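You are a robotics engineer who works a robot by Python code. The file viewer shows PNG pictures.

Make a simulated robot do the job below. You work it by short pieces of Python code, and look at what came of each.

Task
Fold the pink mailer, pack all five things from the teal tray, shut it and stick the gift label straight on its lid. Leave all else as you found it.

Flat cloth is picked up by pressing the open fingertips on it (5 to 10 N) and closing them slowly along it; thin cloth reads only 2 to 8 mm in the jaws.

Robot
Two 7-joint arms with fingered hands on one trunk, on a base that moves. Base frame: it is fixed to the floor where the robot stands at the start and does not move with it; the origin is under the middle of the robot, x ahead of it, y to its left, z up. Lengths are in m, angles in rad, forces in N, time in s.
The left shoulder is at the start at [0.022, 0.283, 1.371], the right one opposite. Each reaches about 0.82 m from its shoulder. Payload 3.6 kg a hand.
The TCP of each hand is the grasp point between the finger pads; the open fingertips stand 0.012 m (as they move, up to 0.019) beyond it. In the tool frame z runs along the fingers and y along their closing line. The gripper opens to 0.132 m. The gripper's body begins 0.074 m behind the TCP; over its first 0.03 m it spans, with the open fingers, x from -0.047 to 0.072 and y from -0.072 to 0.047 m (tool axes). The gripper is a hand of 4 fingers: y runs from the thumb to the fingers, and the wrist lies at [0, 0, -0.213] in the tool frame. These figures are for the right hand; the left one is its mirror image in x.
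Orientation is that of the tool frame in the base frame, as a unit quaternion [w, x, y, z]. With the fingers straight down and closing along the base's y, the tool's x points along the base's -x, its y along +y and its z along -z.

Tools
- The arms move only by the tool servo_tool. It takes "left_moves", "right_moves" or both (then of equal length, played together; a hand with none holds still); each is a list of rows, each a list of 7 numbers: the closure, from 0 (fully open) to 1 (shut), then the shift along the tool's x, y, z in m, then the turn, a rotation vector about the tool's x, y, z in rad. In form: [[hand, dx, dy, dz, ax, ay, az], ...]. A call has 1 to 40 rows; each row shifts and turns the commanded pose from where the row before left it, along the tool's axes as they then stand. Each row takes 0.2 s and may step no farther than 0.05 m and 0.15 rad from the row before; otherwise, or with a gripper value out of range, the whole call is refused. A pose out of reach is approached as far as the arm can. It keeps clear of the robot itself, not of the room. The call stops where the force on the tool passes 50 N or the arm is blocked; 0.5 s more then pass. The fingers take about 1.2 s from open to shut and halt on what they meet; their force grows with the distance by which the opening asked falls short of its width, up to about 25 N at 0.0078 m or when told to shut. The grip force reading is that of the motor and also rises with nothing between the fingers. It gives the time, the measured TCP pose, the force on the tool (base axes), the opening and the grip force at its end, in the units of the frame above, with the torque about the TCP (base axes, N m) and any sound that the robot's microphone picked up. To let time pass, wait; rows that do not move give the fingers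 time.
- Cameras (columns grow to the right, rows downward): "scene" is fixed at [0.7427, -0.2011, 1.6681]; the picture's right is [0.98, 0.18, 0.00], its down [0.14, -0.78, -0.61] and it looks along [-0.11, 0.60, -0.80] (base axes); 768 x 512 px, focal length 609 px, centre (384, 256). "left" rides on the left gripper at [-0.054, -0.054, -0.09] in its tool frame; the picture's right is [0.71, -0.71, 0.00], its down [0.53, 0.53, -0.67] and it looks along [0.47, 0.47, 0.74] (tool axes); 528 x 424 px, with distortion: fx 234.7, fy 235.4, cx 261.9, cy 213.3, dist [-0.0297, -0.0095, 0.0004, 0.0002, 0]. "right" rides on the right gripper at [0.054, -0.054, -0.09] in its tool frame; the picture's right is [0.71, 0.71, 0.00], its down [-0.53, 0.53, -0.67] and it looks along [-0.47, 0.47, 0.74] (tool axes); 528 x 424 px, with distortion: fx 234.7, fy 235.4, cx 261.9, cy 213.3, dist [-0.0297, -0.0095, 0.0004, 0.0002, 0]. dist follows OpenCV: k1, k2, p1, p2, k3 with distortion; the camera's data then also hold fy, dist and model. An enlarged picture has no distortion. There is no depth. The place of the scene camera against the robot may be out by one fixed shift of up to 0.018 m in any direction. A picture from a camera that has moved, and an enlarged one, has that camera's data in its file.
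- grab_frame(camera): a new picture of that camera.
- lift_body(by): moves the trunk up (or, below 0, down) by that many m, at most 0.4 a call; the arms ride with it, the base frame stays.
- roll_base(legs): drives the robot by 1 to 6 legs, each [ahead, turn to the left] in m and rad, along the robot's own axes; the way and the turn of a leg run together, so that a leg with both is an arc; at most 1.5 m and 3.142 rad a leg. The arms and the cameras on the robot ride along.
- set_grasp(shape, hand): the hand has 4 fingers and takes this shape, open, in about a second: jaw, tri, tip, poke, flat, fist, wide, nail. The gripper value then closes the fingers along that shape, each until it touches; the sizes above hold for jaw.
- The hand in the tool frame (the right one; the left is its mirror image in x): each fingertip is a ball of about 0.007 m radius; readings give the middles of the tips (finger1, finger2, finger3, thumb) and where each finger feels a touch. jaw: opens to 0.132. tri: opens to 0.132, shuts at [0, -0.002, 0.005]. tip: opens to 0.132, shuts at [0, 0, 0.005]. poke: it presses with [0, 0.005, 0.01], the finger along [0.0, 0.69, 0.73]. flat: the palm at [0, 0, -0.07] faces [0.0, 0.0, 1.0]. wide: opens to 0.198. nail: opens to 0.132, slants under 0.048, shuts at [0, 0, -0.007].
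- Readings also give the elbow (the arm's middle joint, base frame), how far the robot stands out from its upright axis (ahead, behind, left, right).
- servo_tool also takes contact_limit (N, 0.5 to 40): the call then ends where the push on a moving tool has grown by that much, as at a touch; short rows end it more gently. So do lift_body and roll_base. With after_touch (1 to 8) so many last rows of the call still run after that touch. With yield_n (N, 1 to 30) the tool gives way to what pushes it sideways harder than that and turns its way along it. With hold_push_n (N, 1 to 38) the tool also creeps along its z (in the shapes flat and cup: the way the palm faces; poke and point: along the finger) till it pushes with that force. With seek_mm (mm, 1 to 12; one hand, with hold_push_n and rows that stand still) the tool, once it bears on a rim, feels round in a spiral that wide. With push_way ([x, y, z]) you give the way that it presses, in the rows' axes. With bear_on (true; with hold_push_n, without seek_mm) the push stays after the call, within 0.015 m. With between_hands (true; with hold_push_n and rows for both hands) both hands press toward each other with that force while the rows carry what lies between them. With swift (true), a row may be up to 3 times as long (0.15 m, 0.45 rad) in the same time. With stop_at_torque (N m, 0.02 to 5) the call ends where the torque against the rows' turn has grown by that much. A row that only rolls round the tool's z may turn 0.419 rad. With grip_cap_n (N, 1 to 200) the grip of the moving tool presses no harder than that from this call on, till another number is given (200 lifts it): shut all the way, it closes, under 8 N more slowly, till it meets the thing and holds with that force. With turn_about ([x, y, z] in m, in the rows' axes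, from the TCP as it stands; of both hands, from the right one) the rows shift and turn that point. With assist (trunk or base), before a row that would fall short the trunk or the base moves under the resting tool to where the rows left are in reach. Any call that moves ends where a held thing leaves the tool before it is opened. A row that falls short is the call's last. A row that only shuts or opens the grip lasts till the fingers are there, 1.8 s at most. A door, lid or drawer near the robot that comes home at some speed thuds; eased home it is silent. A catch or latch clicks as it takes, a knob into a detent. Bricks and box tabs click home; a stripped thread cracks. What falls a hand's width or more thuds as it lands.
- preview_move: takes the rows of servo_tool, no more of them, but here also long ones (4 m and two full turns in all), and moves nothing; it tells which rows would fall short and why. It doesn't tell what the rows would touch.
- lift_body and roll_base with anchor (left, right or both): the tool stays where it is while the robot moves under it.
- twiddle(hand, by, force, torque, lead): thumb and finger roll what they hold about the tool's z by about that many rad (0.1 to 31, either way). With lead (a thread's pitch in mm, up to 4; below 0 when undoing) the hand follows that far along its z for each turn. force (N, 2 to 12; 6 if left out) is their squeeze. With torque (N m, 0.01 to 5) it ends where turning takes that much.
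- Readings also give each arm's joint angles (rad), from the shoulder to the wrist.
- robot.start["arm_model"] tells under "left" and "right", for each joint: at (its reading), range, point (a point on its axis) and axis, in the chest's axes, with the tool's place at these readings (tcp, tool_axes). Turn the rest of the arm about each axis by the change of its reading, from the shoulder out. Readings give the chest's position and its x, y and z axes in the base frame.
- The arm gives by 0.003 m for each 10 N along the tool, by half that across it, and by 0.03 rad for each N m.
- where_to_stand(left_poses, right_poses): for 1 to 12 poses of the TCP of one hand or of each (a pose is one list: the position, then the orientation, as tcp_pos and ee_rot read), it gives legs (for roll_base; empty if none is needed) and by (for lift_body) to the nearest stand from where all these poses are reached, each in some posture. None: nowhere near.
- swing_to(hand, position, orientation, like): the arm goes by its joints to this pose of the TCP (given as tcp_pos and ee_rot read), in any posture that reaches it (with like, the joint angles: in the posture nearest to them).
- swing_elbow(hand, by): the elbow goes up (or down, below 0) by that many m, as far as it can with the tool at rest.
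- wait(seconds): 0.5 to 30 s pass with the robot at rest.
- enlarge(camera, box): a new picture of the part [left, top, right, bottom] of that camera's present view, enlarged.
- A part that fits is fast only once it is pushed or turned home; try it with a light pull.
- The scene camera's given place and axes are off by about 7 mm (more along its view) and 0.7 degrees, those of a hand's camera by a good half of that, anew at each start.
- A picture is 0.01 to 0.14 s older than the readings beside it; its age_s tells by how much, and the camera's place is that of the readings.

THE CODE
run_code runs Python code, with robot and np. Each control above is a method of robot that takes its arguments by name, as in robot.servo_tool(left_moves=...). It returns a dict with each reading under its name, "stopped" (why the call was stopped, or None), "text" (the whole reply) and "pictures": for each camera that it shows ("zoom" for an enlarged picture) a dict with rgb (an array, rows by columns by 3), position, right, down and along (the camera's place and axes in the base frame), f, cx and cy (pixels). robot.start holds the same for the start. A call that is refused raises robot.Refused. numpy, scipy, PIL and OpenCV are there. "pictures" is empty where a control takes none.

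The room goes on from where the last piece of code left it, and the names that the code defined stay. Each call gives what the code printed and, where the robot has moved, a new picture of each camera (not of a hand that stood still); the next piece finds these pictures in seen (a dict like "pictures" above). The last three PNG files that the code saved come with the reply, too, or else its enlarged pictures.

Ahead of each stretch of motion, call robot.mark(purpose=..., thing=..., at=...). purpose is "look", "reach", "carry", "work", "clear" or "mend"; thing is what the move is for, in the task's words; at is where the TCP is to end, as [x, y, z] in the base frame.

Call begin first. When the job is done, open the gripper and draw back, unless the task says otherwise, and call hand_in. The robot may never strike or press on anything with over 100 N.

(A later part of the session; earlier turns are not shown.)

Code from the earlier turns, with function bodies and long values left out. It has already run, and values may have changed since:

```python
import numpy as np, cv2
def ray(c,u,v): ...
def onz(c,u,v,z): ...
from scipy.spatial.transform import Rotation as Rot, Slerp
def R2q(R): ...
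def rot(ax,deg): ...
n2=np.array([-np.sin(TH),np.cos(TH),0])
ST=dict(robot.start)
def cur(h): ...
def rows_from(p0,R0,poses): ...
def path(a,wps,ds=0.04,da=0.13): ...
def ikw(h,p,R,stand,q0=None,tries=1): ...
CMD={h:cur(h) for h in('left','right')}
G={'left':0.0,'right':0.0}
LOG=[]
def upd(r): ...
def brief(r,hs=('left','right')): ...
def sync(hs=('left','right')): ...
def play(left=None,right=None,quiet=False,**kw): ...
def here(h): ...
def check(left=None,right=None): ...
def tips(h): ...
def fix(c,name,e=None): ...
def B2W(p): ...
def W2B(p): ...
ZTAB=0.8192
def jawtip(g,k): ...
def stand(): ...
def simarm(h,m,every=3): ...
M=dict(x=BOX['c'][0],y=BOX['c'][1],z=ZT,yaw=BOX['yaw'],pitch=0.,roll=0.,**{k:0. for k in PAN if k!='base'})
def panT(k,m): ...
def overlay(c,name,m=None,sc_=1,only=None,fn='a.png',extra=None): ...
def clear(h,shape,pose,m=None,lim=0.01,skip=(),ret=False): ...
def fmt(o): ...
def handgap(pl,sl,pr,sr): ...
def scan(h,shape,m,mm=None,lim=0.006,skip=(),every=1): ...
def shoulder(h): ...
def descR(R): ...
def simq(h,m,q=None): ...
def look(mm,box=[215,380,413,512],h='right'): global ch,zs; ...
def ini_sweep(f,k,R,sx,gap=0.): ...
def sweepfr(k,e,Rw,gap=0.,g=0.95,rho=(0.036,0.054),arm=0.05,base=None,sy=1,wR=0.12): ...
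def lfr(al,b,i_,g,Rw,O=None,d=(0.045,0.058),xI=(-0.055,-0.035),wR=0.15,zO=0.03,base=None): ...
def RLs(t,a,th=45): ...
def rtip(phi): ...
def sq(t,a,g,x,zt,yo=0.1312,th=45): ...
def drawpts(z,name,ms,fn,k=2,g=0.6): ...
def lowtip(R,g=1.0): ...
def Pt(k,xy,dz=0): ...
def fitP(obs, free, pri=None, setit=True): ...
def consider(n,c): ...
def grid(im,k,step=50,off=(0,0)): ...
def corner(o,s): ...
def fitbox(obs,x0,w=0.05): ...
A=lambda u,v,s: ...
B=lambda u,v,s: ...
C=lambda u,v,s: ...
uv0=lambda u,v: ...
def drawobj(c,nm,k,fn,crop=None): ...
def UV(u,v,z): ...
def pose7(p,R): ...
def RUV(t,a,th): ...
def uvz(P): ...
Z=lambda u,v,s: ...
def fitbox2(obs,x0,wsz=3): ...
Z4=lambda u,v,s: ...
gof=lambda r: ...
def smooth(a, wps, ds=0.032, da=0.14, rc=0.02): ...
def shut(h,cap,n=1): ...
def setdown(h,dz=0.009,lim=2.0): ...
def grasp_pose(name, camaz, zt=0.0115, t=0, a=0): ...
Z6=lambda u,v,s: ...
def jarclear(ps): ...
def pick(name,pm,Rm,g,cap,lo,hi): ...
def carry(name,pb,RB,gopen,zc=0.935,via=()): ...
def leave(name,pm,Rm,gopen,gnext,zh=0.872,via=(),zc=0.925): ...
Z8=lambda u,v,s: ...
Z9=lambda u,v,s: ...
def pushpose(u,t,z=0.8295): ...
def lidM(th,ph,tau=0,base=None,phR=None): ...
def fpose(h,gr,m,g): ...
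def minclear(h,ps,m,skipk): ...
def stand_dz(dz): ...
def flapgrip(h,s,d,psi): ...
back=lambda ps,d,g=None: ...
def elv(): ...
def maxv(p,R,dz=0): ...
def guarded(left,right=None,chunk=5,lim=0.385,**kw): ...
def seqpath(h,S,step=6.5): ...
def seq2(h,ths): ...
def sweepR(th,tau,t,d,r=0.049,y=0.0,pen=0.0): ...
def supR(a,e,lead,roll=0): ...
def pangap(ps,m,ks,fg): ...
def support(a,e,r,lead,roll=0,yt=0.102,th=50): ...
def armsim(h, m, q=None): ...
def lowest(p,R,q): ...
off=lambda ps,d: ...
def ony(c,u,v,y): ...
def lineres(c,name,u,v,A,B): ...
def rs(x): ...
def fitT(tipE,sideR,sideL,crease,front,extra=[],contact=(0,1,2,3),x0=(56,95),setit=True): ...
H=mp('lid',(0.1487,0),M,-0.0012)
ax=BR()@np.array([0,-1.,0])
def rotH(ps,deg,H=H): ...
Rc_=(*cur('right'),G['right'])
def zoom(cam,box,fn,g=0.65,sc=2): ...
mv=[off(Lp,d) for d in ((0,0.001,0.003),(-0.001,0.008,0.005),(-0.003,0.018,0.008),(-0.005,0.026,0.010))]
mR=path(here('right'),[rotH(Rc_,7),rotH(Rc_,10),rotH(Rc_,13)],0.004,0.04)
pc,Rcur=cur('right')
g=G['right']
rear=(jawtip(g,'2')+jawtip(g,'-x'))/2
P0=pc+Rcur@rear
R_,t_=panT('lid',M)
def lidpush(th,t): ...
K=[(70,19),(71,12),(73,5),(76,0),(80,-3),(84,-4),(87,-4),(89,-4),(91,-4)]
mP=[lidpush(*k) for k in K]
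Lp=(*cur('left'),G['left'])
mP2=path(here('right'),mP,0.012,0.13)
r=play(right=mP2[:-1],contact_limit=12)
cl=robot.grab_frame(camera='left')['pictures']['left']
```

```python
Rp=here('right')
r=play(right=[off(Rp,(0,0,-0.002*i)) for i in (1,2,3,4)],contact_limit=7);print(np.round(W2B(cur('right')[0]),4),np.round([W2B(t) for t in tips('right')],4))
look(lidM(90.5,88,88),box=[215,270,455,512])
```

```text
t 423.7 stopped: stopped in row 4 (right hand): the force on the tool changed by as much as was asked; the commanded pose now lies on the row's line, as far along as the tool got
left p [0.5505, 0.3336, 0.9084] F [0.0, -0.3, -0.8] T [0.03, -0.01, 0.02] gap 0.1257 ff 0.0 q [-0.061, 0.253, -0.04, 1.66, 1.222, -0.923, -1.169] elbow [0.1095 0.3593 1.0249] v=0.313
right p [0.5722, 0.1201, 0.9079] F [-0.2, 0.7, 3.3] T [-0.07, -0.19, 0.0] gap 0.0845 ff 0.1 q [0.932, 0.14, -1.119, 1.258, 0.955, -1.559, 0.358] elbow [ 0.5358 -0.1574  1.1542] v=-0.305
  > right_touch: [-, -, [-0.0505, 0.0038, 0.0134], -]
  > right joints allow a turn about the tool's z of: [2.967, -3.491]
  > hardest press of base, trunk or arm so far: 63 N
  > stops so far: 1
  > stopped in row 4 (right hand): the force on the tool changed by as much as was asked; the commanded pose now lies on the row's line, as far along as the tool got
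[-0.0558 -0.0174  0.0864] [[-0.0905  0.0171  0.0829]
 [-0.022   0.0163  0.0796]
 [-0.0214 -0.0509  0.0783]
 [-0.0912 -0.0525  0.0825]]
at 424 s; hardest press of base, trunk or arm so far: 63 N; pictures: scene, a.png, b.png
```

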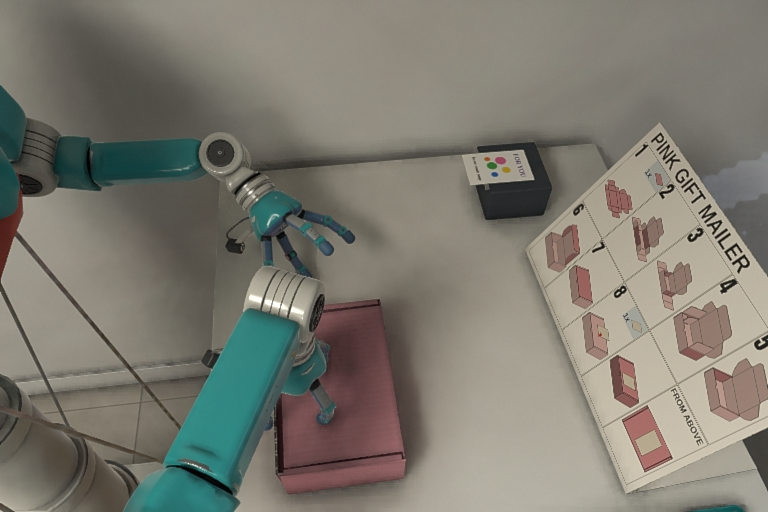

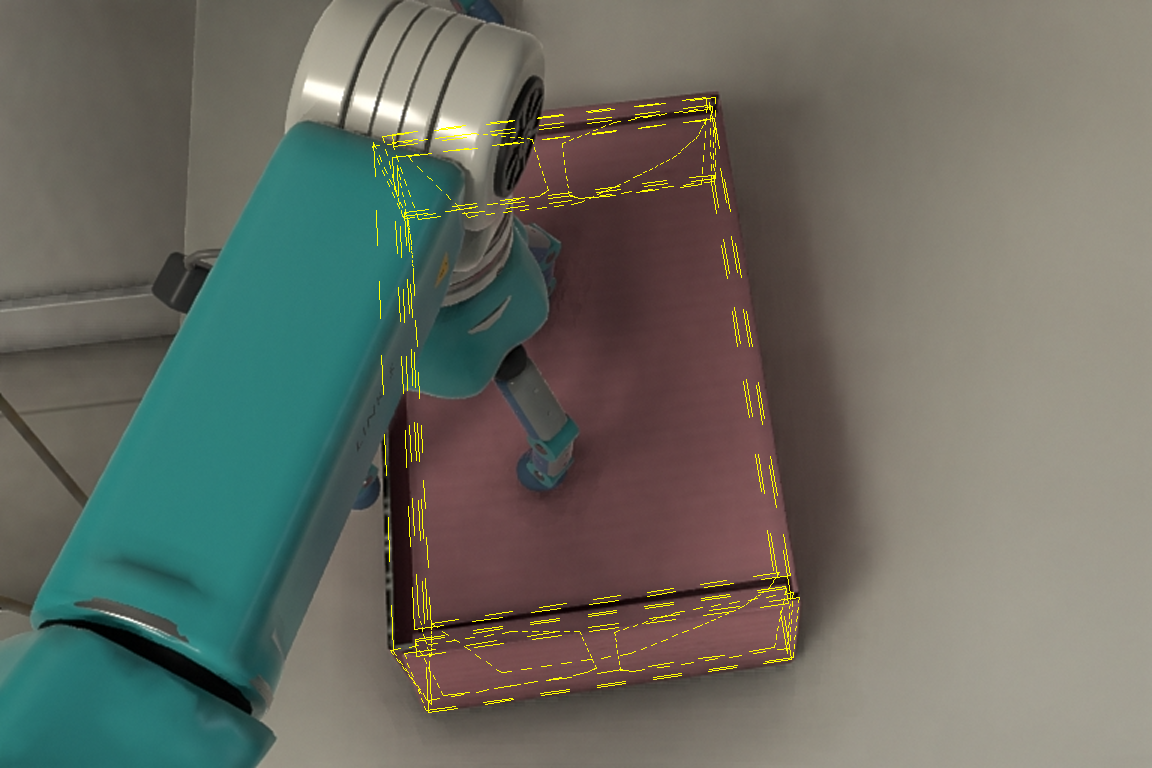

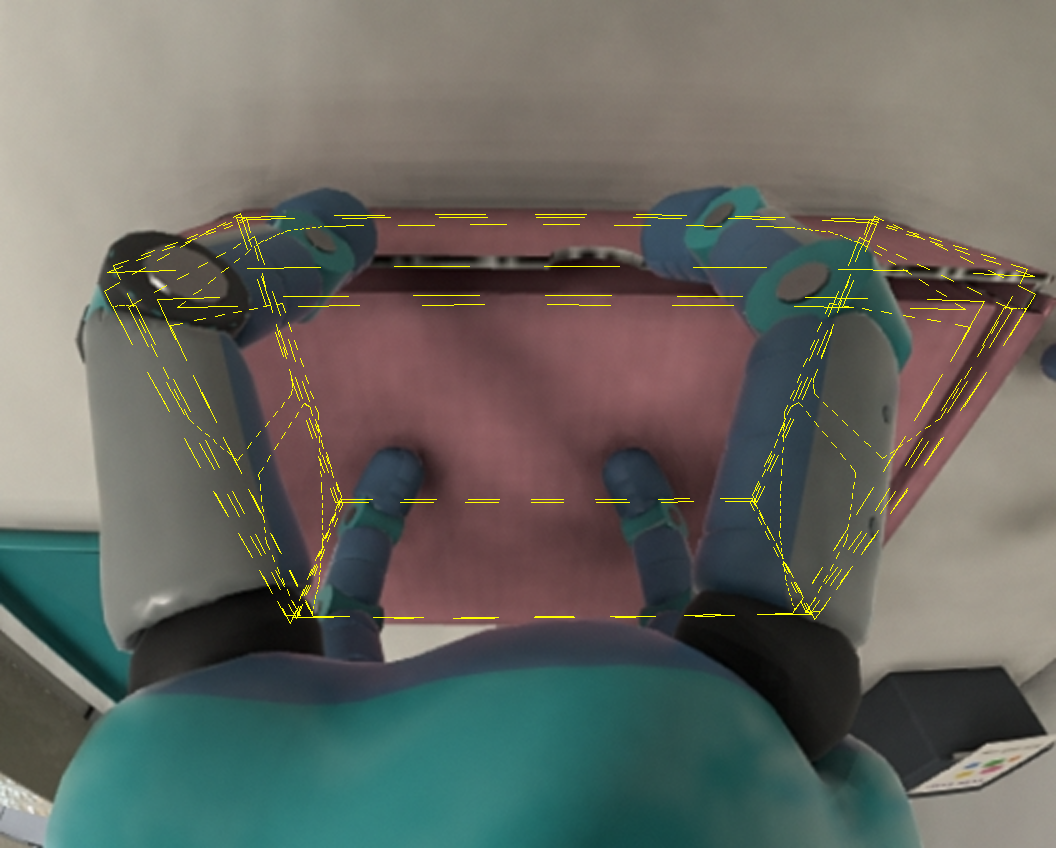

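```python
zc=zoom('scene',[590,385,730,490],'a.png',g=1,sc=1.3)
zlab=zoom('scene',[445,130,580,230],'b.png',g=0.8,sc=1.5)
z8=zoom('scene',[560,280,700,420],'c.png',g=1,sc=1.5)
print(zc['rgb'].shape,zlab['rgb'].shape)
```

```text
(512, 768, 3) (512, 768, 3)
at 424 s; hardest press of base, trunk or arm so far: 63 N; pictures: a.png, b.png, c.png
```

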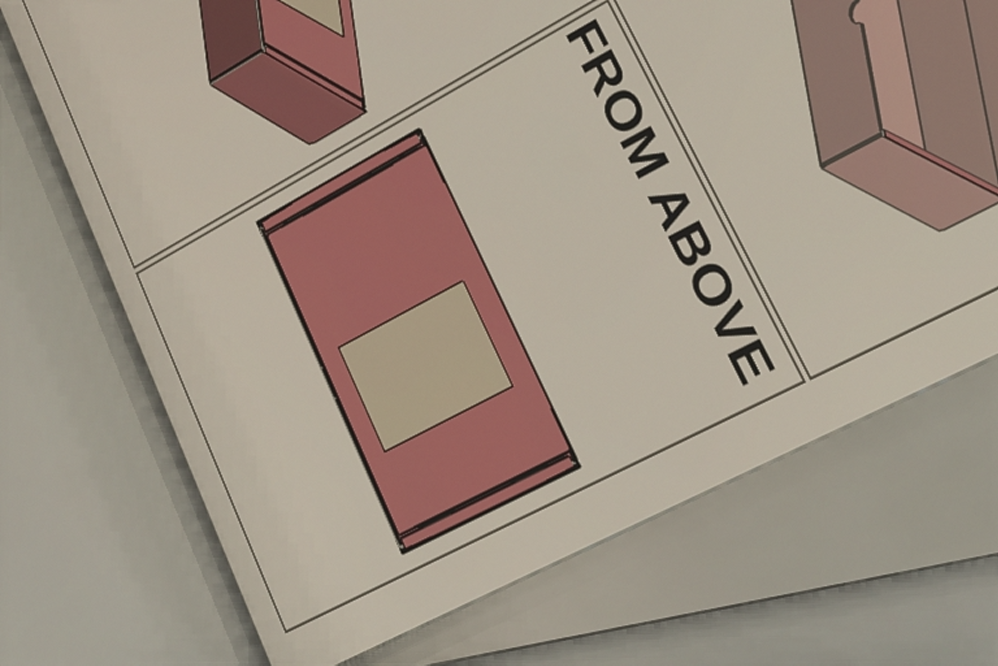

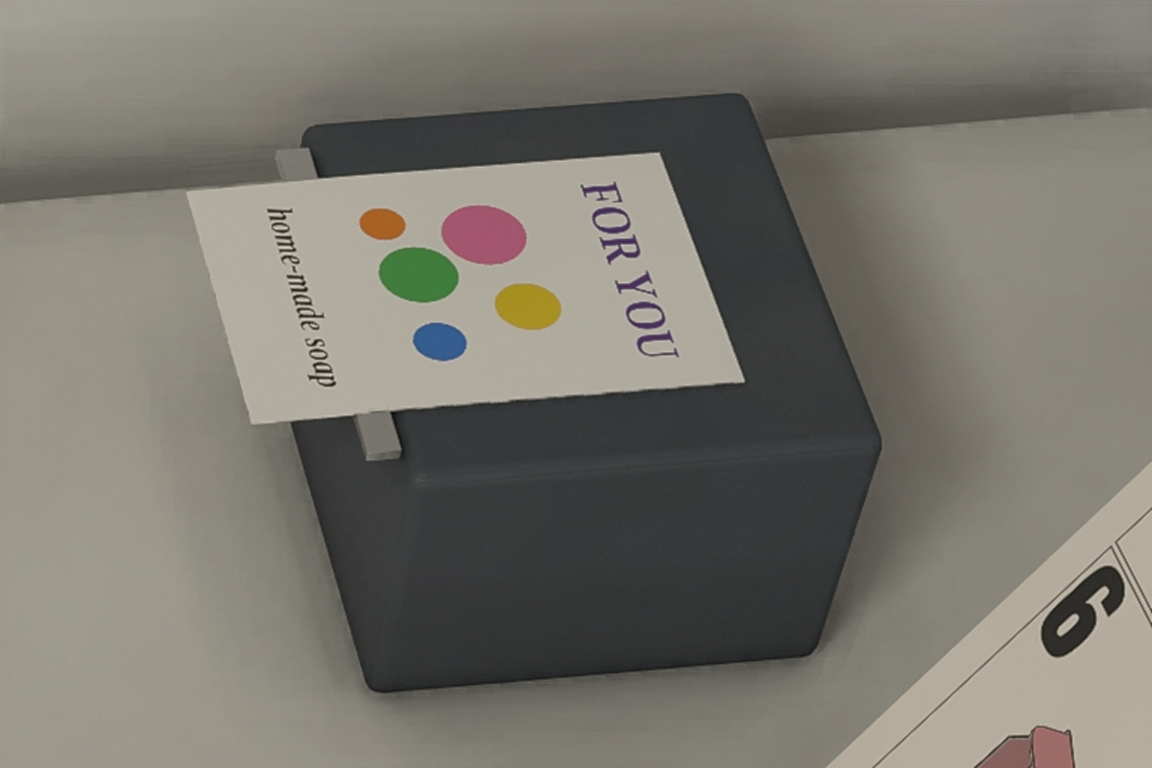

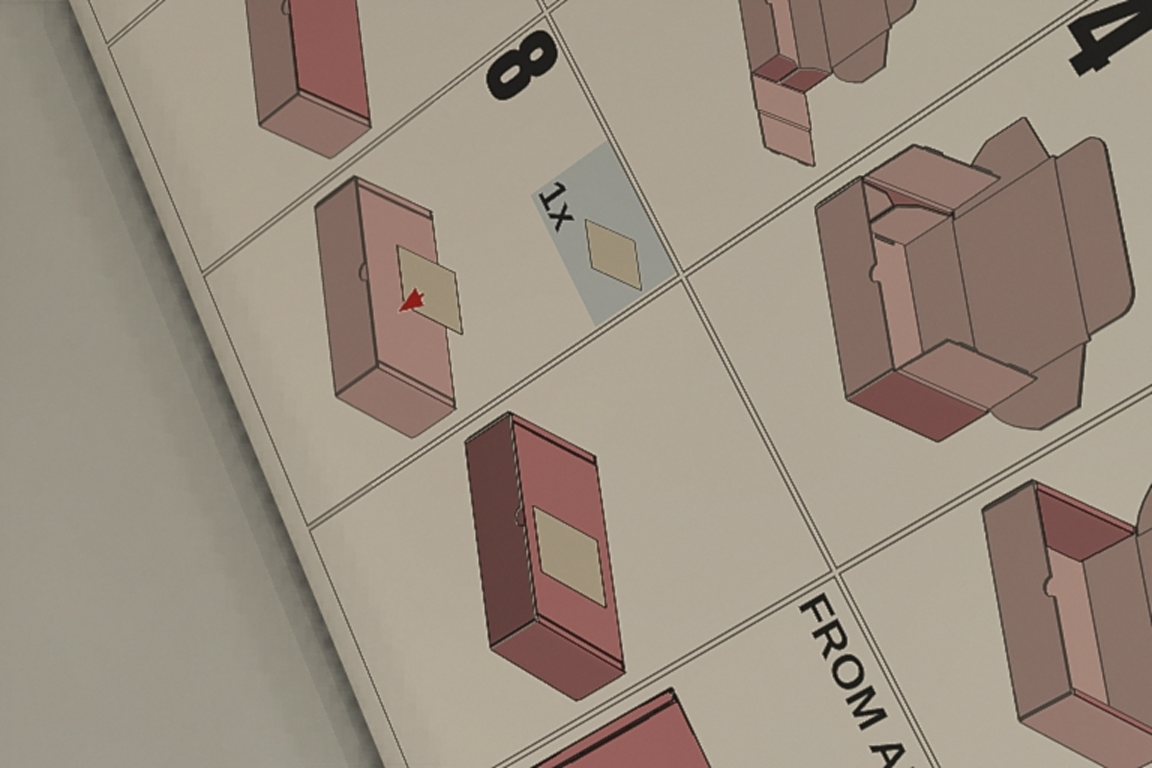

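```python
Hc=cv2.getPerspectiveTransform(np.float32([(257,222),(420,129),(580,466),(402,553)]),np.float32([(-0.079,0.1226),(0.079,0.1226),(0.079,-0.1226),(-0.079,-0.1226)]))
Lc=cv2.perspectiveTransform(np.float32([[(338,347),(463,281),(513,386),(385,452)]]),Hc)[0];print(np.round(Lc,4),Lc.mean(0))
zr=zoom('right',[418,318,528,408],'a.png',g=0.8,sc=2)
zl=zoom('left',[428,250,528,360],'b.png',g=0.6,sc=2)
cs=fix(zlab,'scene')
SP=np.array([(187,191),(660,152),(745,381),(251,424)])/1.5
for z in (0.895,0.90,0.905,0.91):
    P=np.array([onz(cs,u,v,z) for u,v in SP]);print(z,np.round([uvz(p)[:2] for p in P],4).tolist(),np.round([np.linalg.norm(P[i]-P[(i+1)%4]) for i in range(4)],4))
for u,v in((372,692),(812,655)): print('foot',np.round(uvz(onz(cs,u/1.5,v/1.5,ZTAB)),4))
```

```text
[[-0.0586  0.0182]
 [ 0.0579  0.0175]
 [ 0.0584 -0.0585]
 [-0.0582 -0.0589]] [-0.0001 -0.0204]
0.895 [[0.8926, 0.3859], [1.0065, 0.3876], [1.0069, 0.3117], [0.8927, 0.3099]] [0.1139 0.076  0.1141 0.076 ]
0.9 [[0.8911, 0.3807], [1.0042, 0.3824], [1.0046, 0.3069], [0.8912, 0.3052]] [0.1131 0.0754 0.1134 0.0755]
0.905 [[0.8895, 0.3755], [1.0019, 0.3772], [1.0023, 0.3022], [0.8896, 0.3005]] [0.1124 0.0749 0.1126 0.075 ]
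0.91 [[0.888, 0.3702], [0.9996, 0.3719], [1.0, 0.2975], [0.8881, 0.2957]] [0.1116 0.0744 0.1119 0.0745]
foot [0.9275 0.2924 0.8192]
foot [1.034  0.293  0.8192]
at 424 s; hardest press of base, trunk or arm so far: 63 N; pictures: a.png, b.png
```

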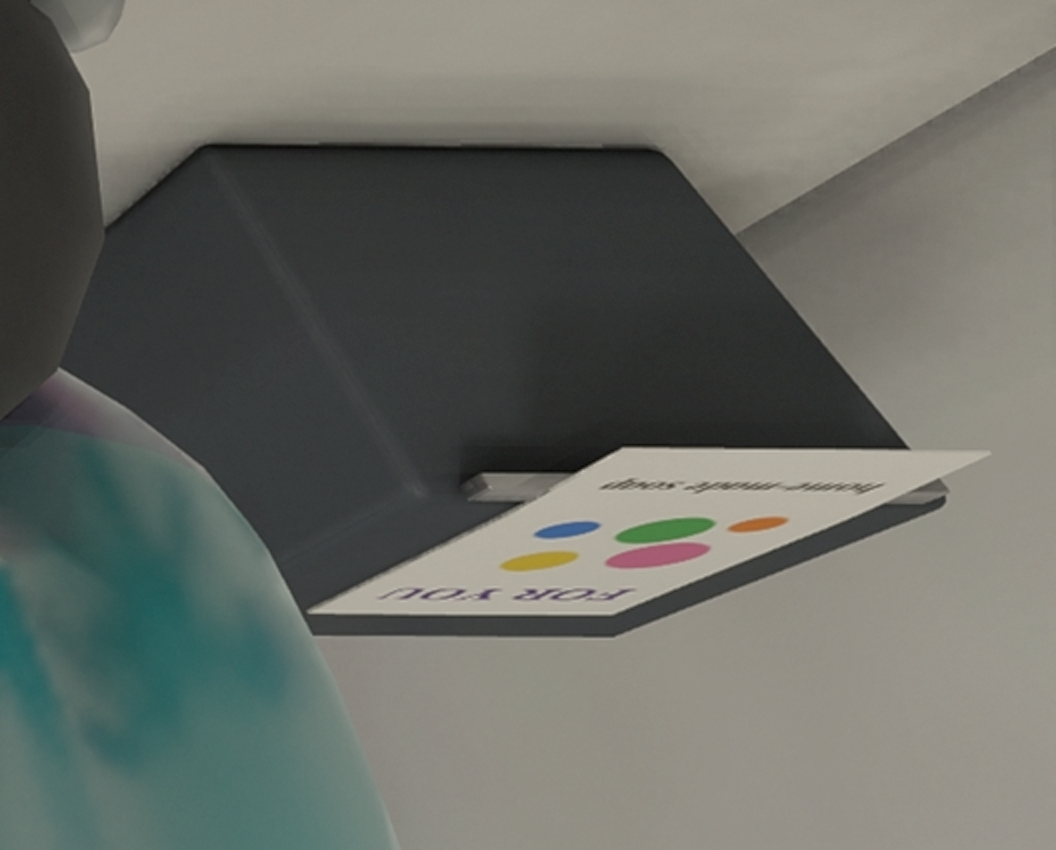

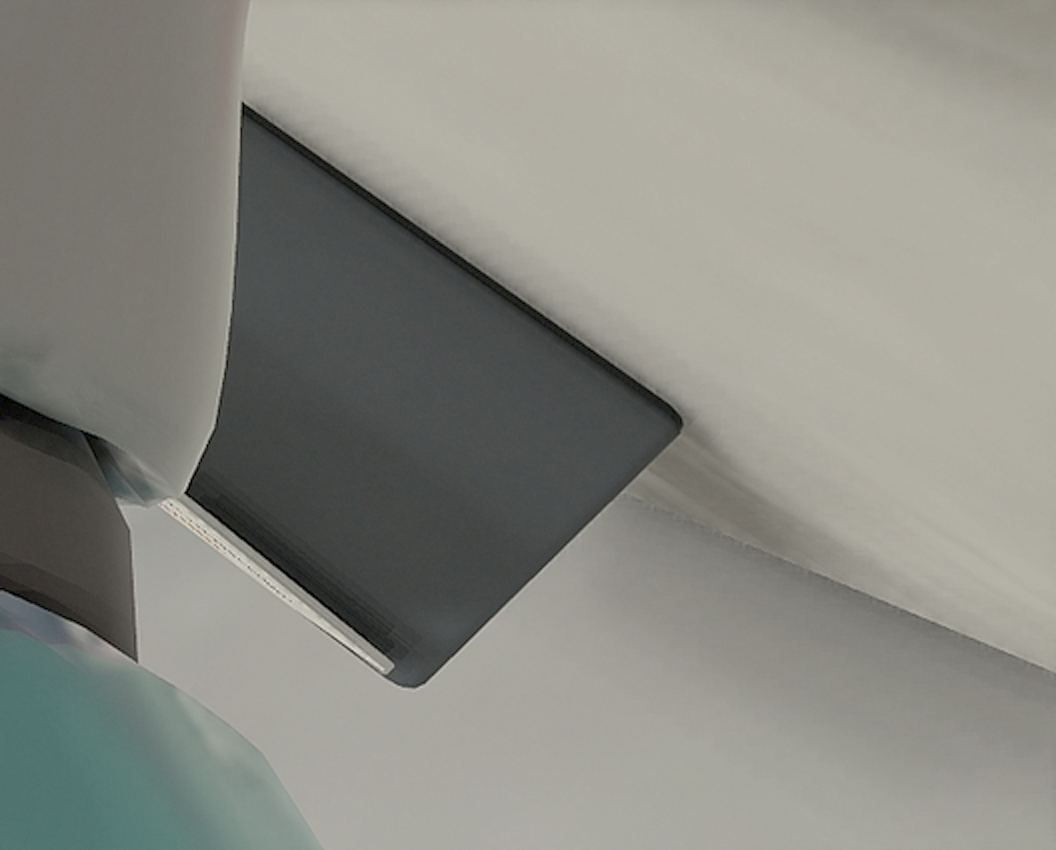

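```python
cr=fix(zr,'right')
RP=np.array([(992,452),(612,616),(305,613),(622,448)])/2
def tri2(c1,a,c2,b):
    o1,d1=ray(c1,*a);o2,d2=ray(c2,*b);d1=d1/np.linalg.norm(d1);d2=d2/np.linalg.norm(d2)
    t=np.linalg.lstsq(np.c_[d1,-d2],o2-o1,rcond=None)[0];A=o1+d1*t[0];B=o2+d2*t[1];return (A+B)/2,np.linalg.norm(A-B)
LP=[]
for a,b in zip(SP,RP):
    P,e=tri2(cs,a,cr,b);LP.append(P);print(np.round(uvz(P),4),round(e,4))
LP=np.array(LP);print([round(np.linalg.norm(LP[i]-LP[(i+1)%4]),4) for i in range(4)])
for nm,a,b in (('lip R front',(367,456),(483,475)),('disp top FR',(420,484),(422,492)),('disp top FL',(305,128),(946,502)),('disp top BL',(745,95),(613,637)),('foot FR',(372,692),(205,146))):
    P,e=tri2(cs,np.array(a)/1.5,cr,np.array(b)/2);print(nm,np.round(uvz(P),4),round(e,4))
print(np.round(uvz(shoulder('left')),3),np.round(uvz(shoulder('right')),3),np.round(uvz(B2W([0,-0.0204,0.073])),4))
```

```text
[0.8917 0.3864 0.896 ] 0.0028
[1.005  0.3867 0.8975] 0.0027
[1.0057 0.3112 0.8969] 0.0022
[0.8921 0.3108 0.8955] 0.0024
[np.float64(0.1133), np.float64(0.0755), np.float64(0.1136), np.float64(0.0757)]
lip R front [0.9168 0.3002 0.8934] 0.0021
disp top FR [0.9265 0.2917 0.8934] 0.0041
disp top FL [0.9238 0.4046 0.8959] 0.0022
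disp top BL [1.0308 0.4061 0.8959] 0.0034
foot FR [0.926  0.2911 0.8227] 0.0028
[0.206 0.234 1.335] [ 0.205 -0.326  1.335] [ 0.6384 -0.0505  0.8945]
at 424 s; hardest press of base, trunk or arm so far: 63 N; pictures: none, as the robot has not moved
```

```python
print(stand())
last=None
for l in LOG:
    t=l['text'] if isinstance(l,dict) else str(l)
    d={x.split(':')[0]:x.split(':',1)[1] for x in t.split('\n') if ':' in x}
    if 'chest position' in d:
        c=np.array(eval(d['chest position']))
        if last is None or np.linalg.norm(c-last)>0.015: print(d['time'],c,d['chest axes'][:30],d['robot x, y, heading'],d['trunk travel left (down, up)'],d.get('stands out'),d.get('left_elbow'));last=c
def Rlab(az,pitch):
    # left hand, pairs grip, camera up; az in table frame, pitch down
    a=np.radians(az+16.7);p=np.radians(pitch)
    z=np.array([np.cos(a)*np.cos(p),np.sin(a)*np.cos(p),-np.sin(p)]);up=np.array([np.cos(a)*np.sin(p),np.sin(a)*np.sin(p),np.cos(p)])
    ct=np.array([-1,-1,0.])/2**.5
    return np.c_[up,np.cross(z,up),z]@np.c_[ct,np.cross([0,0,1.],ct),[0,0,1.]].T
Pg=UV(0.900,0.345,0.896);Rg=Rlab(0,0)
Pp=B2W([-0.050,-0.0204,0.095]);Rp_=Rlab(M['yaw']-16.7,12)
f=lambda p,R:[float(x) for x in p]+[float(x) for x in R2q(R)]
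print(robot.where_to_stand(left_poses=[f(Pg,Rg),f(Pp,Rp_)])['text'])
print(robot.where_to_stand(left_poses=[f(Pg,Rg)])['text'])
```

```text
(0.1864, 0.0077, np.float64(16.570281478524112), 1.3299)
 0.9 [0.0008 0.0002 1.3702]  [[1.0, 0.0, -0.001], [0.0, 1.  [-0.0014, -0.0003, 0.004]  [-0.646, 0.029]  [0.521, 0.25, 0.517, 0.346]  [0.09, 0.4438, 1.1135]
 6.7 [0.1858 0.0072 1.37  ]  [[0.9585, 0.2852, 0.0001], [-  [0.1912, 0.0074, 0.288]  [-0.647, 0.029]  [0.58, 0.26, 0.458, 0.484]  [0.2826, 0.4453, 1.1462]
 9.1 [0.1896 0.0073 1.2189]  [[0.9584, 0.2851, -0.0113], [  [0.1912, 0.0074, 0.288]  [-0.497, 0.179]  [0.581, 0.257, 0.382, 0.479]  [0.2366, 0.3515, 0.9305]
 369.1 [0.1891 0.0056 1.2396]  [[0.9584, 0.2852, -0.0082], [  [0.1912, 0.0074, 0.288]  [-0.517, 0.159]  [0.65, 0.256, 0.54, 0.477]  [0.2022, 0.4968, 1.0206]
 375.8 [0.1876 0.0077 1.3307]  [[0.9585, 0.2852, -0.0026], [  [0.1912, 0.0074, 0.288]  [-0.607, 0.069]  [0.627, 0.257, 0.471, 0.5]  [0.3442, 0.4682, 1.1855]
legs: []
by: -0.4
legs: []
by: -0.4
at 424 s; hardest press of base, trunk or arm so far: 63 N; pictures: scene
```

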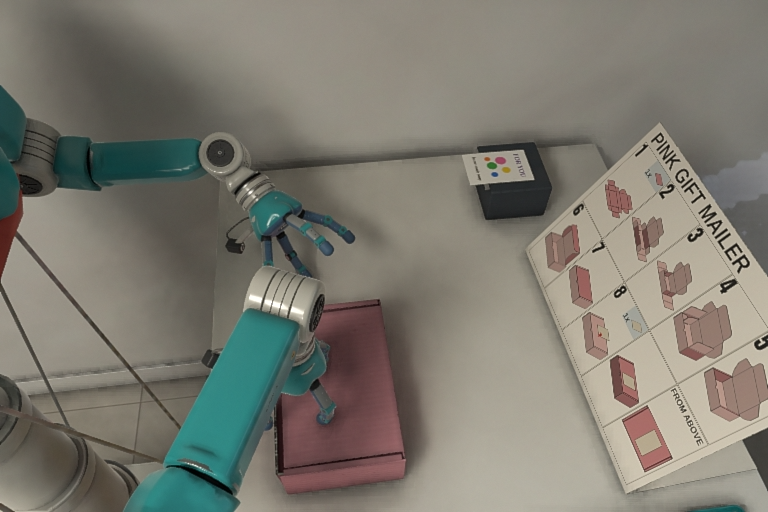

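```python
def Rl2(az,pitch,roll): return Rlab(az,pitch)@rot('z',roll)
def simst(h,m,dz,q=None):
    st=list(stand());st[3]+=dz;q=ST[h+'_joint angles'] if q is None else q;out=[]
    for (p,R,g) in m:
        q,e,el=ikw(h,p,R,tuple(st),q);out.append((q,e,el))
    return out
def show(o,every=3):
    for i,(q,e,el) in enumerate(o):
        if i%every==0 or i==len(o)-1: print('  ',i,np.round(q,2),'e%.4f'%e,np.round(uvz(el),3))
L0=here('left')
for roll in (0,90):
  for dz in (-0.19,):
    R=Rl2(0,0,roll);print('roll',roll,'cam dir',np.round(R@np.array([-1,-1,0])/2**.5,2),'turn',np.degrees(Rot.from_matrix(R@L0[1].T).magnitude()))
    A=(UV(0.85,0.24,0.896-dz),R,0.7)
    m1=path(L0,[(UV(0.68,0.18,1.0),mix(L0,A,0.35)[1],0.4),A],0.04,0.13) if 'mix' in globals() else path(L0,[A],0.04,0.13)
    o1=simst('left',m1,0);show(o1,5);print('  maxv',maxv(A[0],R),'max elbow v',max(x[2]@n2 for x in o1))
    A2=(A[0]+[0,0,dz],R,0.7);m2=path(A2,[(UV(0.865,0.345,0.896),R,0.7),(Pg,R,0.7)],0.04,0.13);o2=simst('left',m2,dz,o1[-1][0]);show(o2,3)
    m3=path(m2[-1],[(UV(0.78,0.32,0.93),R,1),(B2W([-0.05,-0.0204,0.13]),Rl2(1.9,12,roll),1),(Pp,Rl2(1.9,12,roll),1)],0.04,0.13);o3=simst('left',m3,dz,o2[-1][0]);show(o3,3)
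```

```text
roll 0 cam dir [0. 0. 1.] turn 151.09789624703055
   0 [-0.04  0.23 -0.    1.61  1.3  -0.93 -1.14] e0.0000 [0.217 0.309 1.027]
   5 [ 0.07  0.14  0.17  1.43  1.58 -0.93 -0.89] e0.0000 [0.253 0.283 1.026]
   10 [ 0.17  0.03  0.28  1.36  1.71 -0.79 -0.52] e0.0000 [0.282 0.25  1.028]
   15 [ 0.26 -0.05  0.29  1.38  1.66 -0.47  0.05] e0.0001 [0.308 0.223 1.036]
   20 [ 0.5  -0.28  0.58  1.42  0.77 -0.38  1.17] e0.0001 [0.362 0.152 1.072]
  maxv 0.419 max elbow v 0.3085578750585751
   0 [ 0.51 -0.19  0.59  1.38  0.83 -0.4   1.17] e0.0000 [0.37  0.179 0.88 ]
   3 [ 0.63  0.08  0.56  1.06  1.18 -0.35  0.98] e0.0000 [0.413 0.253 0.905]
   0 [ 0.53  0.01  0.55  1.27  0.96 -0.41  1.21] e0.0000 [0.386 0.238 0.885]
   3 [ 0.33 -0.2   0.58  1.77  0.71 -0.64  1.4 ] e0.0000 [0.323 0.184 0.856]
   6 [ 0.11 -0.37  0.24  2.02  0.26 -0.6   1.75] e0.0000 [0.257 0.128 0.852]
   9 [-0.12 -0.37 -0.25  2.13 -0.41 -0.61  2.33] e0.0000 [0.198 0.117 0.852]
   12 [-0.2  -0.37 -0.67  2.09 -0.98 -0.79  2.79] e0.0000 [0.171 0.106 0.858]
   15 [-0.25 -0.37 -0.85  1.97 -1.17 -0.87  2.97] e0.0135 [0.157 0.102 0.862]
roll 90 cam dir [ 0.29 -0.96  0.  ] turn 77.42731931116683
   0 [-0.04  0.22  0.    1.64  1.24 -0.88 -1.13] e0.0000 [0.216 0.304 1.026]
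   5 [ 0.12  0.03  0.19  1.57  1.19 -0.63 -0.8 ] e0.0000 [0.268 0.249 1.025]
   10 [ 0.48 -0.25  0.53  1.42  0.74 -0.35 -0.34] e0.0000 [0.36  0.16  1.069]
  maxv 0.419 max elbow v 0.30385686615390356
   0 [ 0.49 -0.16  0.53  1.38  0.81 -0.38 -0.33] e0.0000 [0.367 0.187 0.877]
   3 [ 0.6   0.12  0.47  1.06  1.21 -0.31 -0.53] e0.0001 [0.409 0.264 0.903]
   0 [ 0.51  0.05  0.48  1.27  0.95 -0.37 -0.29] e0.0000 [0.383 0.249 0.882]
   3 [ 0.31 -0.16  0.53  1.76  0.69 -0.61 -0.11] e0.0000 [0.318 0.194 0.852]
   6 [ 0.11 -0.37  0.24  2.02  0.26 -0.6   0.18] e0.0001 [0.257 0.128 0.852]
   9 [-0.12 -0.37 -0.25  2.13 -0.41 -0.61  0.76] e0.0000 [0.198 0.117 0.852]
   12 [-0.2  -0.37 -0.67  2.09 -0.98 -0.79  1.22] e0.0000 [0.171 0.106 0.858]
   15 [-0.16 -0.32 -0.89  1.92 -1.24 -0.97  1.56] e0.0000 [0.177 0.116 0.853]
at 424 s; hardest press of base, trunk or arm so far: 63 N; pictures: none, as the robot has not moved
```

```python
def pv(h,m):
    t=robot.preview_move(**{h+'_moves':rows_from(*CMD[h],m)})['text'];return ' | '.join(l for l in t.split('\n') if 'fingertips at' not in l)
for roll in (90,0):
  for dz in (-0.19,0):
    for az in (2,-10):
        R=Rl2(az,12,roll);up=np.array([0,0,-dz])
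        m=path(L0,[(UV(0.72,0.22,1.02)+up,Rl2(-15,12,roll),0.5),(B2W([-0.05,0.05,0.15])+up,R,1),(Pp+up+[0,0,0.03],R,1),(Pp+up,R,1)],0.05,0.2)
        print(roll,dz,az,len(m),pv('left',m)[:400])
```

```text
90 -0.19 2 15 left hand would fall short: row 12, 13, 14, 15 (row 12: the arm would meet the robot's body; short by 0.037 m and 0.052 rad; the last pose is in reach with the trunk moved by -0.15 m; with assist the robot looks for a place from which the rows are in reach)
90 -0.19 -10 15 left hand would fall short: row 12, 13, 14, 15 (row 12: the arm would meet the robot's body; short by 0.036 m and 0.017 rad; the last pose is in reach with the trunk moved by -0.15 m; with assist the robot looks for a place from which the rows are in reach)
90 0 2 14 every row is in reach
90 0 -10 14 every row is in reach
0 -0.19 2 21 left hand would fall short: row 18, 19, 20, 21 (row 18: the arm would meet the other arm; short by 0.034 m and 0.035 rad; the last pose is in reach with the trunk moved by -0.2 m; with assist the robot looks for a place from which the rows are in reach)
0 -0.19 -10 21 left hand would fall short: row 18, 19, 20, 21 (row 18: the arm would meet the robot's body; short by 0.034 m and 0.017 rad; the last pose is in reach with the trunk moved by -0.15 m; with assist the robot looks for a place from which the rows are in reach)
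0 0 2 21 left hand would fall short: row 17, 18, 19, 20, 21 (row 17: the arm would meet the robot's body; short by 0.025 m and 0.035 rad; another posture of the arm reaches the last pose; with assist the robot looks for a place from which the rows are in reach)
0 0 -10 21 left hand would fall short: row 18, 19, 20, 21 (row 18: the arm would meet the robot's body; short by 0.011 m and 0.0 rad; another posture of the arm reaches the last pose; with assist the robot looks for a place from which the rows are in reach)
at 424 s; hardest press of base, trunk or arm so far: 63 N; pictures: scene
```

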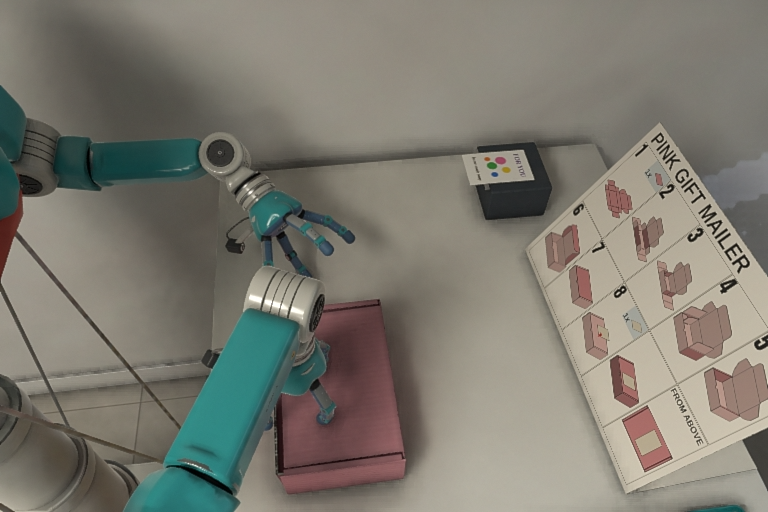

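```python
M.update(lid=90+90-M['back'],tuck=88)
DZ=-0.18;RG=Rl2(0.4,0,90);gO=gof(0.024)
L0=here('left');R0=here('right')
A=(UV(0.862,0.215,0.900-DZ),RG,gO)
mL=smooth(L0,[off(L0,(0.0,0.015,0.045)),A],0.04,0.12,0.03)
RW=(B2W([-0.03,-0.16,0.285]),RLs(25,10,-135),gof(0.035))
mRr=smooth(R0,[off(R0,(0,0,0.04)),RW],0.035,0.12,0.03)
n=max(len(mL),len(mRr));print(len(mL),len(mRr),'maxv',maxv(A[0],RG))
scan('left','jaw',mL,M,0.012);scan('right','jaw',mRr,M,0.006)
simarm('left',mL,3);simarm('right',mRr,3)
check(left=mL,right=mRr)
print('after dip',fmt(clear('right','jaw',off(RW,(0,0,DZ)),M,0.03)))
Pg=UV(0.8975,0.348,0.8958)
q=simq('left',mL)[-1][0]
A2=(A[0]+[0,0,DZ],RG,gO);m2=smooth(A2,[(UV(0.860,0.348,0.8958),RG,gO),(Pg,RG,gO)],0.03,0.12,0.02);show(simst('left',m2,DZ,q),1)
```

```text
14 9 maxv 0.396
0 [-0.07  0.28 -0.03  1.73  1.2  -0.95 -1.09] e0.0000 elbow u0.208 v0.321 z1.030
3 [ 0.    0.19  0.07  1.72  1.2  -0.86 -0.91] e0.0000 elbow u0.231 v0.298 z1.026
6 [ 0.1   0.06  0.16  1.64  1.14 -0.69 -0.76] e0.0000 elbow u0.263 v0.257 z1.025
9 [ 0.25 -0.1   0.27  1.53  0.99 -0.5  -0.57] e0.0000 elbow u0.306 v0.208 z1.036
12 [ 0.49 -0.26  0.48  1.36  0.78 -0.3  -0.4 ] e0.0000 elbow u0.359 v0.156 z1.070
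13 [ 0.52 -0.27  0.52  1.34  0.76 -0.28 -0.39] e0.0000 elbow u0.367 v0.150 z1.076
0 [ 0.95  0.15 -1.1   1.3   0.97 -1.6   0.38] e0.0000 elbow u0.471 v-0.308 z1.159
3 [ 0.95  0.39 -1.03  1.72  0.94 -1.7   0.5 ] e0.0000 elbow u0.479 v-0.379 z1.179
6 [ 0.94  0.63 -0.94  2.05  0.89 -1.72  0.54] e0.0000 elbow u0.471 v-0.450 z1.206
8 [ 0.93  0.74 -0.88  2.17  0.87 -1.71  0.53] e0.0000 elbow u0.461 v-0.481 z1.221
PREVIEW: every row is in reach
after dip +x_d/oR:15 +x_d/bR:15 +x_d/feR:19 +x_d/iR:19 +x_d/lid:23 +x_d/flR:23 +x_m/oR:28 +x_m/bR:28 +x_m/iR:29
   0 [ 0.51 -0.24  0.52  1.34  0.79 -0.3  -0.38] e0.0000 [0.368 0.162 0.893]
   1 [ 0.5  -0.18  0.52  1.33  0.83 -0.32 -0.37] e0.0000 [0.369 0.181 0.89 ]
   2 [ 0.49 -0.11  0.51  1.32  0.9  -0.34 -0.37] e0.0000 [0.371 0.202 0.887]
   3 [ 0.49 -0.04  0.51  1.3   0.97 -0.35 -0.38] e0.0000 [0.372 0.224 0.886]
   4 [ 0.49  0.03  0.5   1.26  1.06 -0.36 -0.41] e0.0001 [0.376 0.246 0.888]
   5 [ 0.56  0.11  0.46  1.1   1.24 -0.3  -0.54] e0.0000 [0.398 0.265 0.904]
   6 [ 0.59  0.13  0.45  1.03  1.31 -0.28 -0.61] e0.0001 [0.406 0.268 0.911]
at 424 s; hardest press of base, trunk or arm so far: 63 N; pictures: scene
```

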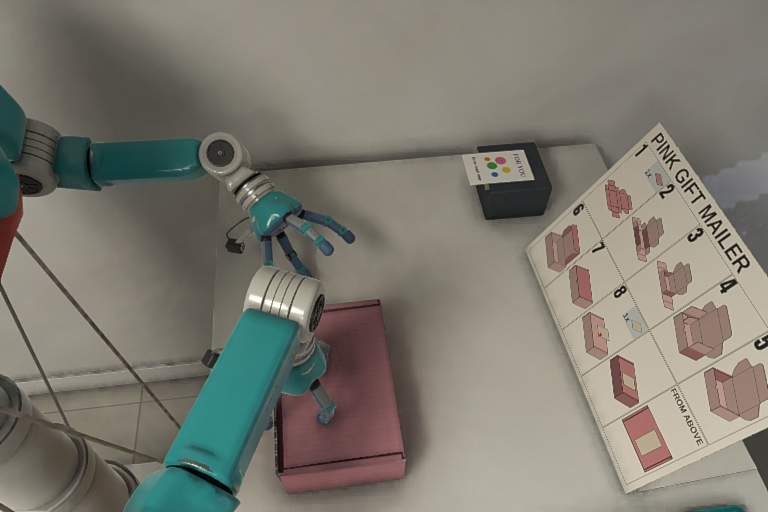

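```python
A=(UV(0.868,0.212,0.918-DZ),RG,gO)
mL=smooth(L0,[off(L0,(0.0,0.015,0.045)),A],0.04,0.12,0.03)
RW=(B2W([-0.025,-0.175,0.30]),RLs(25,10,-135),gof(0.035))
mRr=smooth(R0,[off(R0,(0,0,0.04)),RW],0.025,0.12,0.03)
print(len(mL),len(mRr),'maxv',maxv(A[0],RG));scan('left','jaw',mL,M,0.012);simarm('left',mL,4)
print('after dip',fmt(clear('right','jaw',off(RW,(0,0,DZ)),M,0.04)),'|',fmt(clear('left','jaw',off(A,(0,0,DZ)),M,0.04)))
if check(left=mL,right=mRr):
    robot.mark(purpose='reach',thing='gift label',at=[float(x) for x in Pg])
    ok=guarded(mL,mRr,chunk=40,lim=0.39)
    look(M,box=[215,270,455,512])
```

```text
14 12 maxv 0.396
0 [-0.07  0.28 -0.03  1.73  1.2  -0.95 -1.09] e0.0000 elbow u0.208 v0.321 z1.030
4 [ 0.04  0.15  0.1   1.71  1.17 -0.82 -0.85] e0.0000 elbow u0.242 v0.286 z1.025
8 [ 0.21 -0.05  0.23  1.59  0.99 -0.58 -0.58] e0.0000 elbow u0.295 v0.223 z1.032
12 [ 0.52 -0.28  0.52  1.38  0.67 -0.33 -0.32] e0.0000 elbow u0.367 v0.148 z1.077
13 [ 0.56 -0.3   0.55  1.36  0.64 -0.31 -0.3 ] e0.0000 elbow u0.374 v0.143 z1.083
after dip +x_d/oR:36 +x_d/bR:36 +x_d/feR:40 | 
PREVIEW: every row is in reach
0 elbow v 0.179 [0.49, -0.164, 0.325, 1.374, 0.312, -0.25, 0.227] None []
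t 428.6 stopped: None
left p [0.7695, 0.4516, 1.0967] F [-0.4, -0.2, -0.8] T [0.04, 0.01, -0.01] gap 0.0341 ff 0.1 q [0.49, -0.164, 0.325, 1.374, 0.312, -0.25, 0.227] elbow [0.3055 0.2787 1.0683] v=0.179
right p [0.6555, -0.0197, 1.1227] F [-0.6, -0.8, 0.4] T [0.0, 0.01, -0.03] gap 0.0565 ff 0.0 q [0.935, 0.773, -0.808, 2.166, 0.927, -1.726, 0.478] elbow [ 0.5811 -0.3392  1.2247] v=-0.492
  > left joints allow a turn about the tool's z of: [6.283, 0.0]
  > right joints allow a turn about the tool's z of: [2.793, -3.84]
  > hardest press of base, trunk or arm so far: 63 N
  > stops so far: 1
at 429 s; hardest press of base, trunk or arm so far: 63 N; pictures: scene, right, left, a.png, b.png
```

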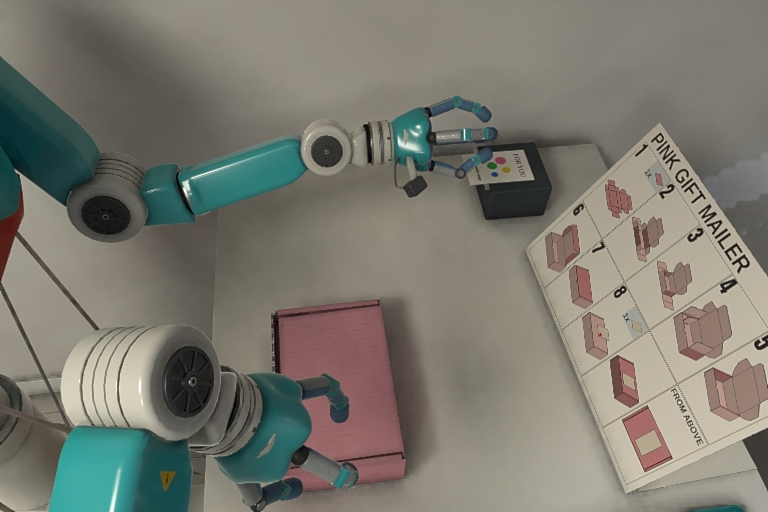

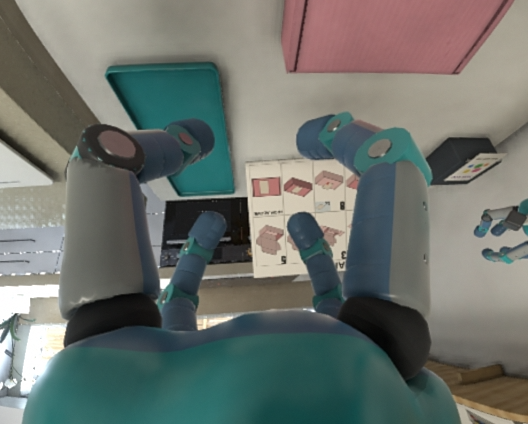

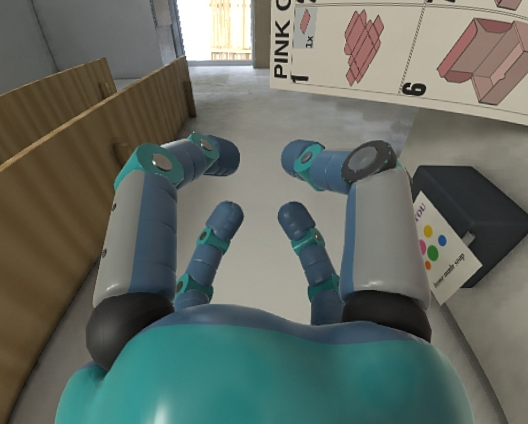

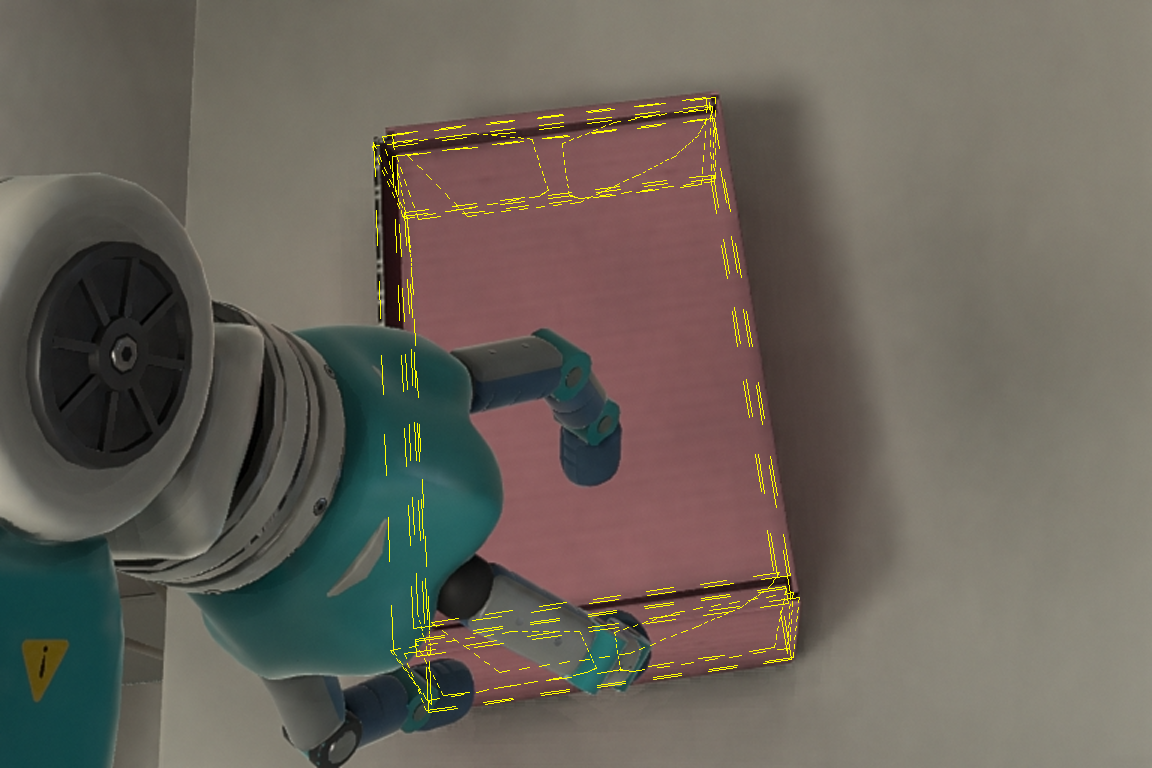

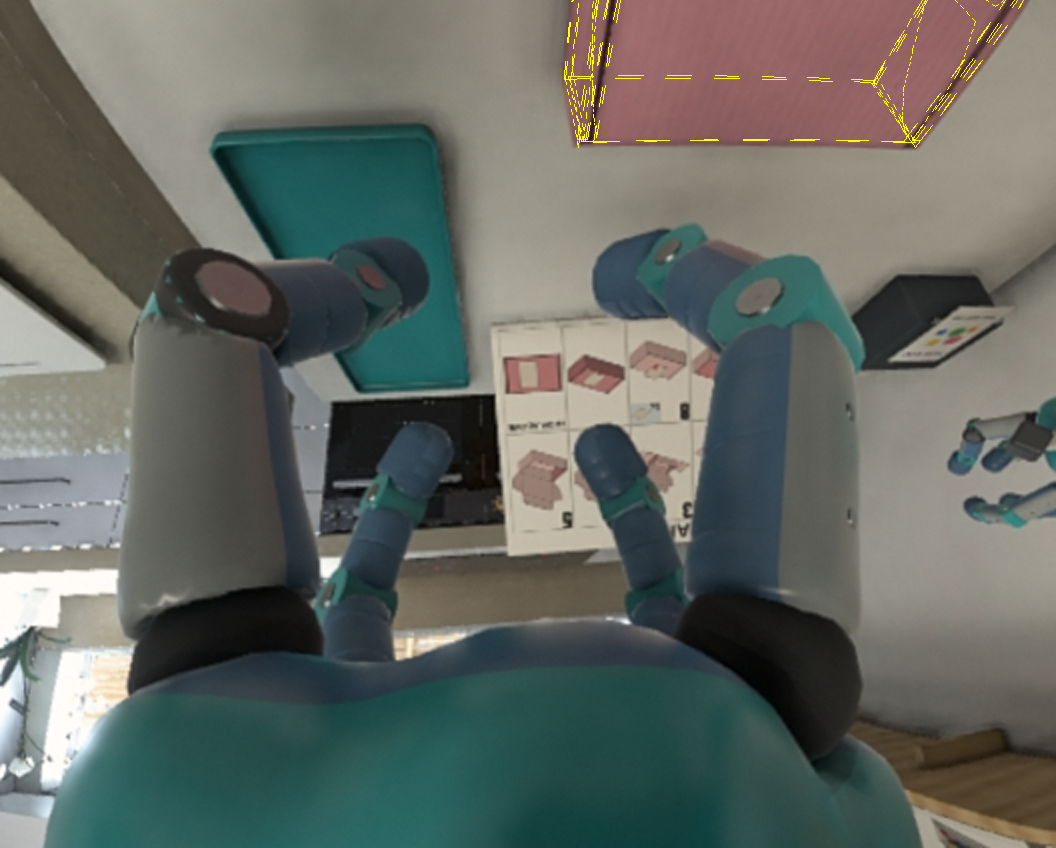

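```python
robot.mark(purpose='reach',thing='gift label',at=[float(x) for x in Pg])
r=upd(robot.lift_body(by=DZ));brief(r);sync()
print(ST['chest position'],ST['chest axes'],np.round(uvz(cur('left')[0]),4),np.round(uvz(np.array(ST['left_elbow'])),3))
print(np.round(Rot.from_matrix(cur('left')[1]@RG.T).as_rotvec(),3))
```

```text
t 431.3 stopped: None
left p [0.7707, 0.4539, 0.9191] F [0.1, -0.5, 0.3] T [-0.01, -0.01, -0.01] gap 0.0341 ff 0.0 q [0.496, -0.147, 0.3, 1.403, 0.257, -0.257, 0.309] elbow [0.3023 0.2839 0.8817] v=0.185
right p [0.6537, -0.0215, 0.9437] F [0.4, -0.4, -1.1] T [0.01, -0.06, 0.02] gap 0.0565 ff 0.1 q [0.935, 0.77, -0.782, 2.196, 0.915, -1.756, 0.483] elbow [ 0.5838 -0.3356  1.0423] v=-0.489
  > hardest press of base, trunk or arm so far: 63 N
  > stops so far: 1
[0.1932, 0.0093, 1.1512] [[0.9581, 0.2851, -0.0286], [-0.2852, 0.9585, 0.0], [0.0274, 0.0081, 0.9996]] [0.8686 0.2133 0.9191] [0.371 0.185 0.882]
[ 0.001  0.003 -0.002]
at 431 s; hardest press of base, trunk or arm so far: 63 N; pictures: scene, right, left
```

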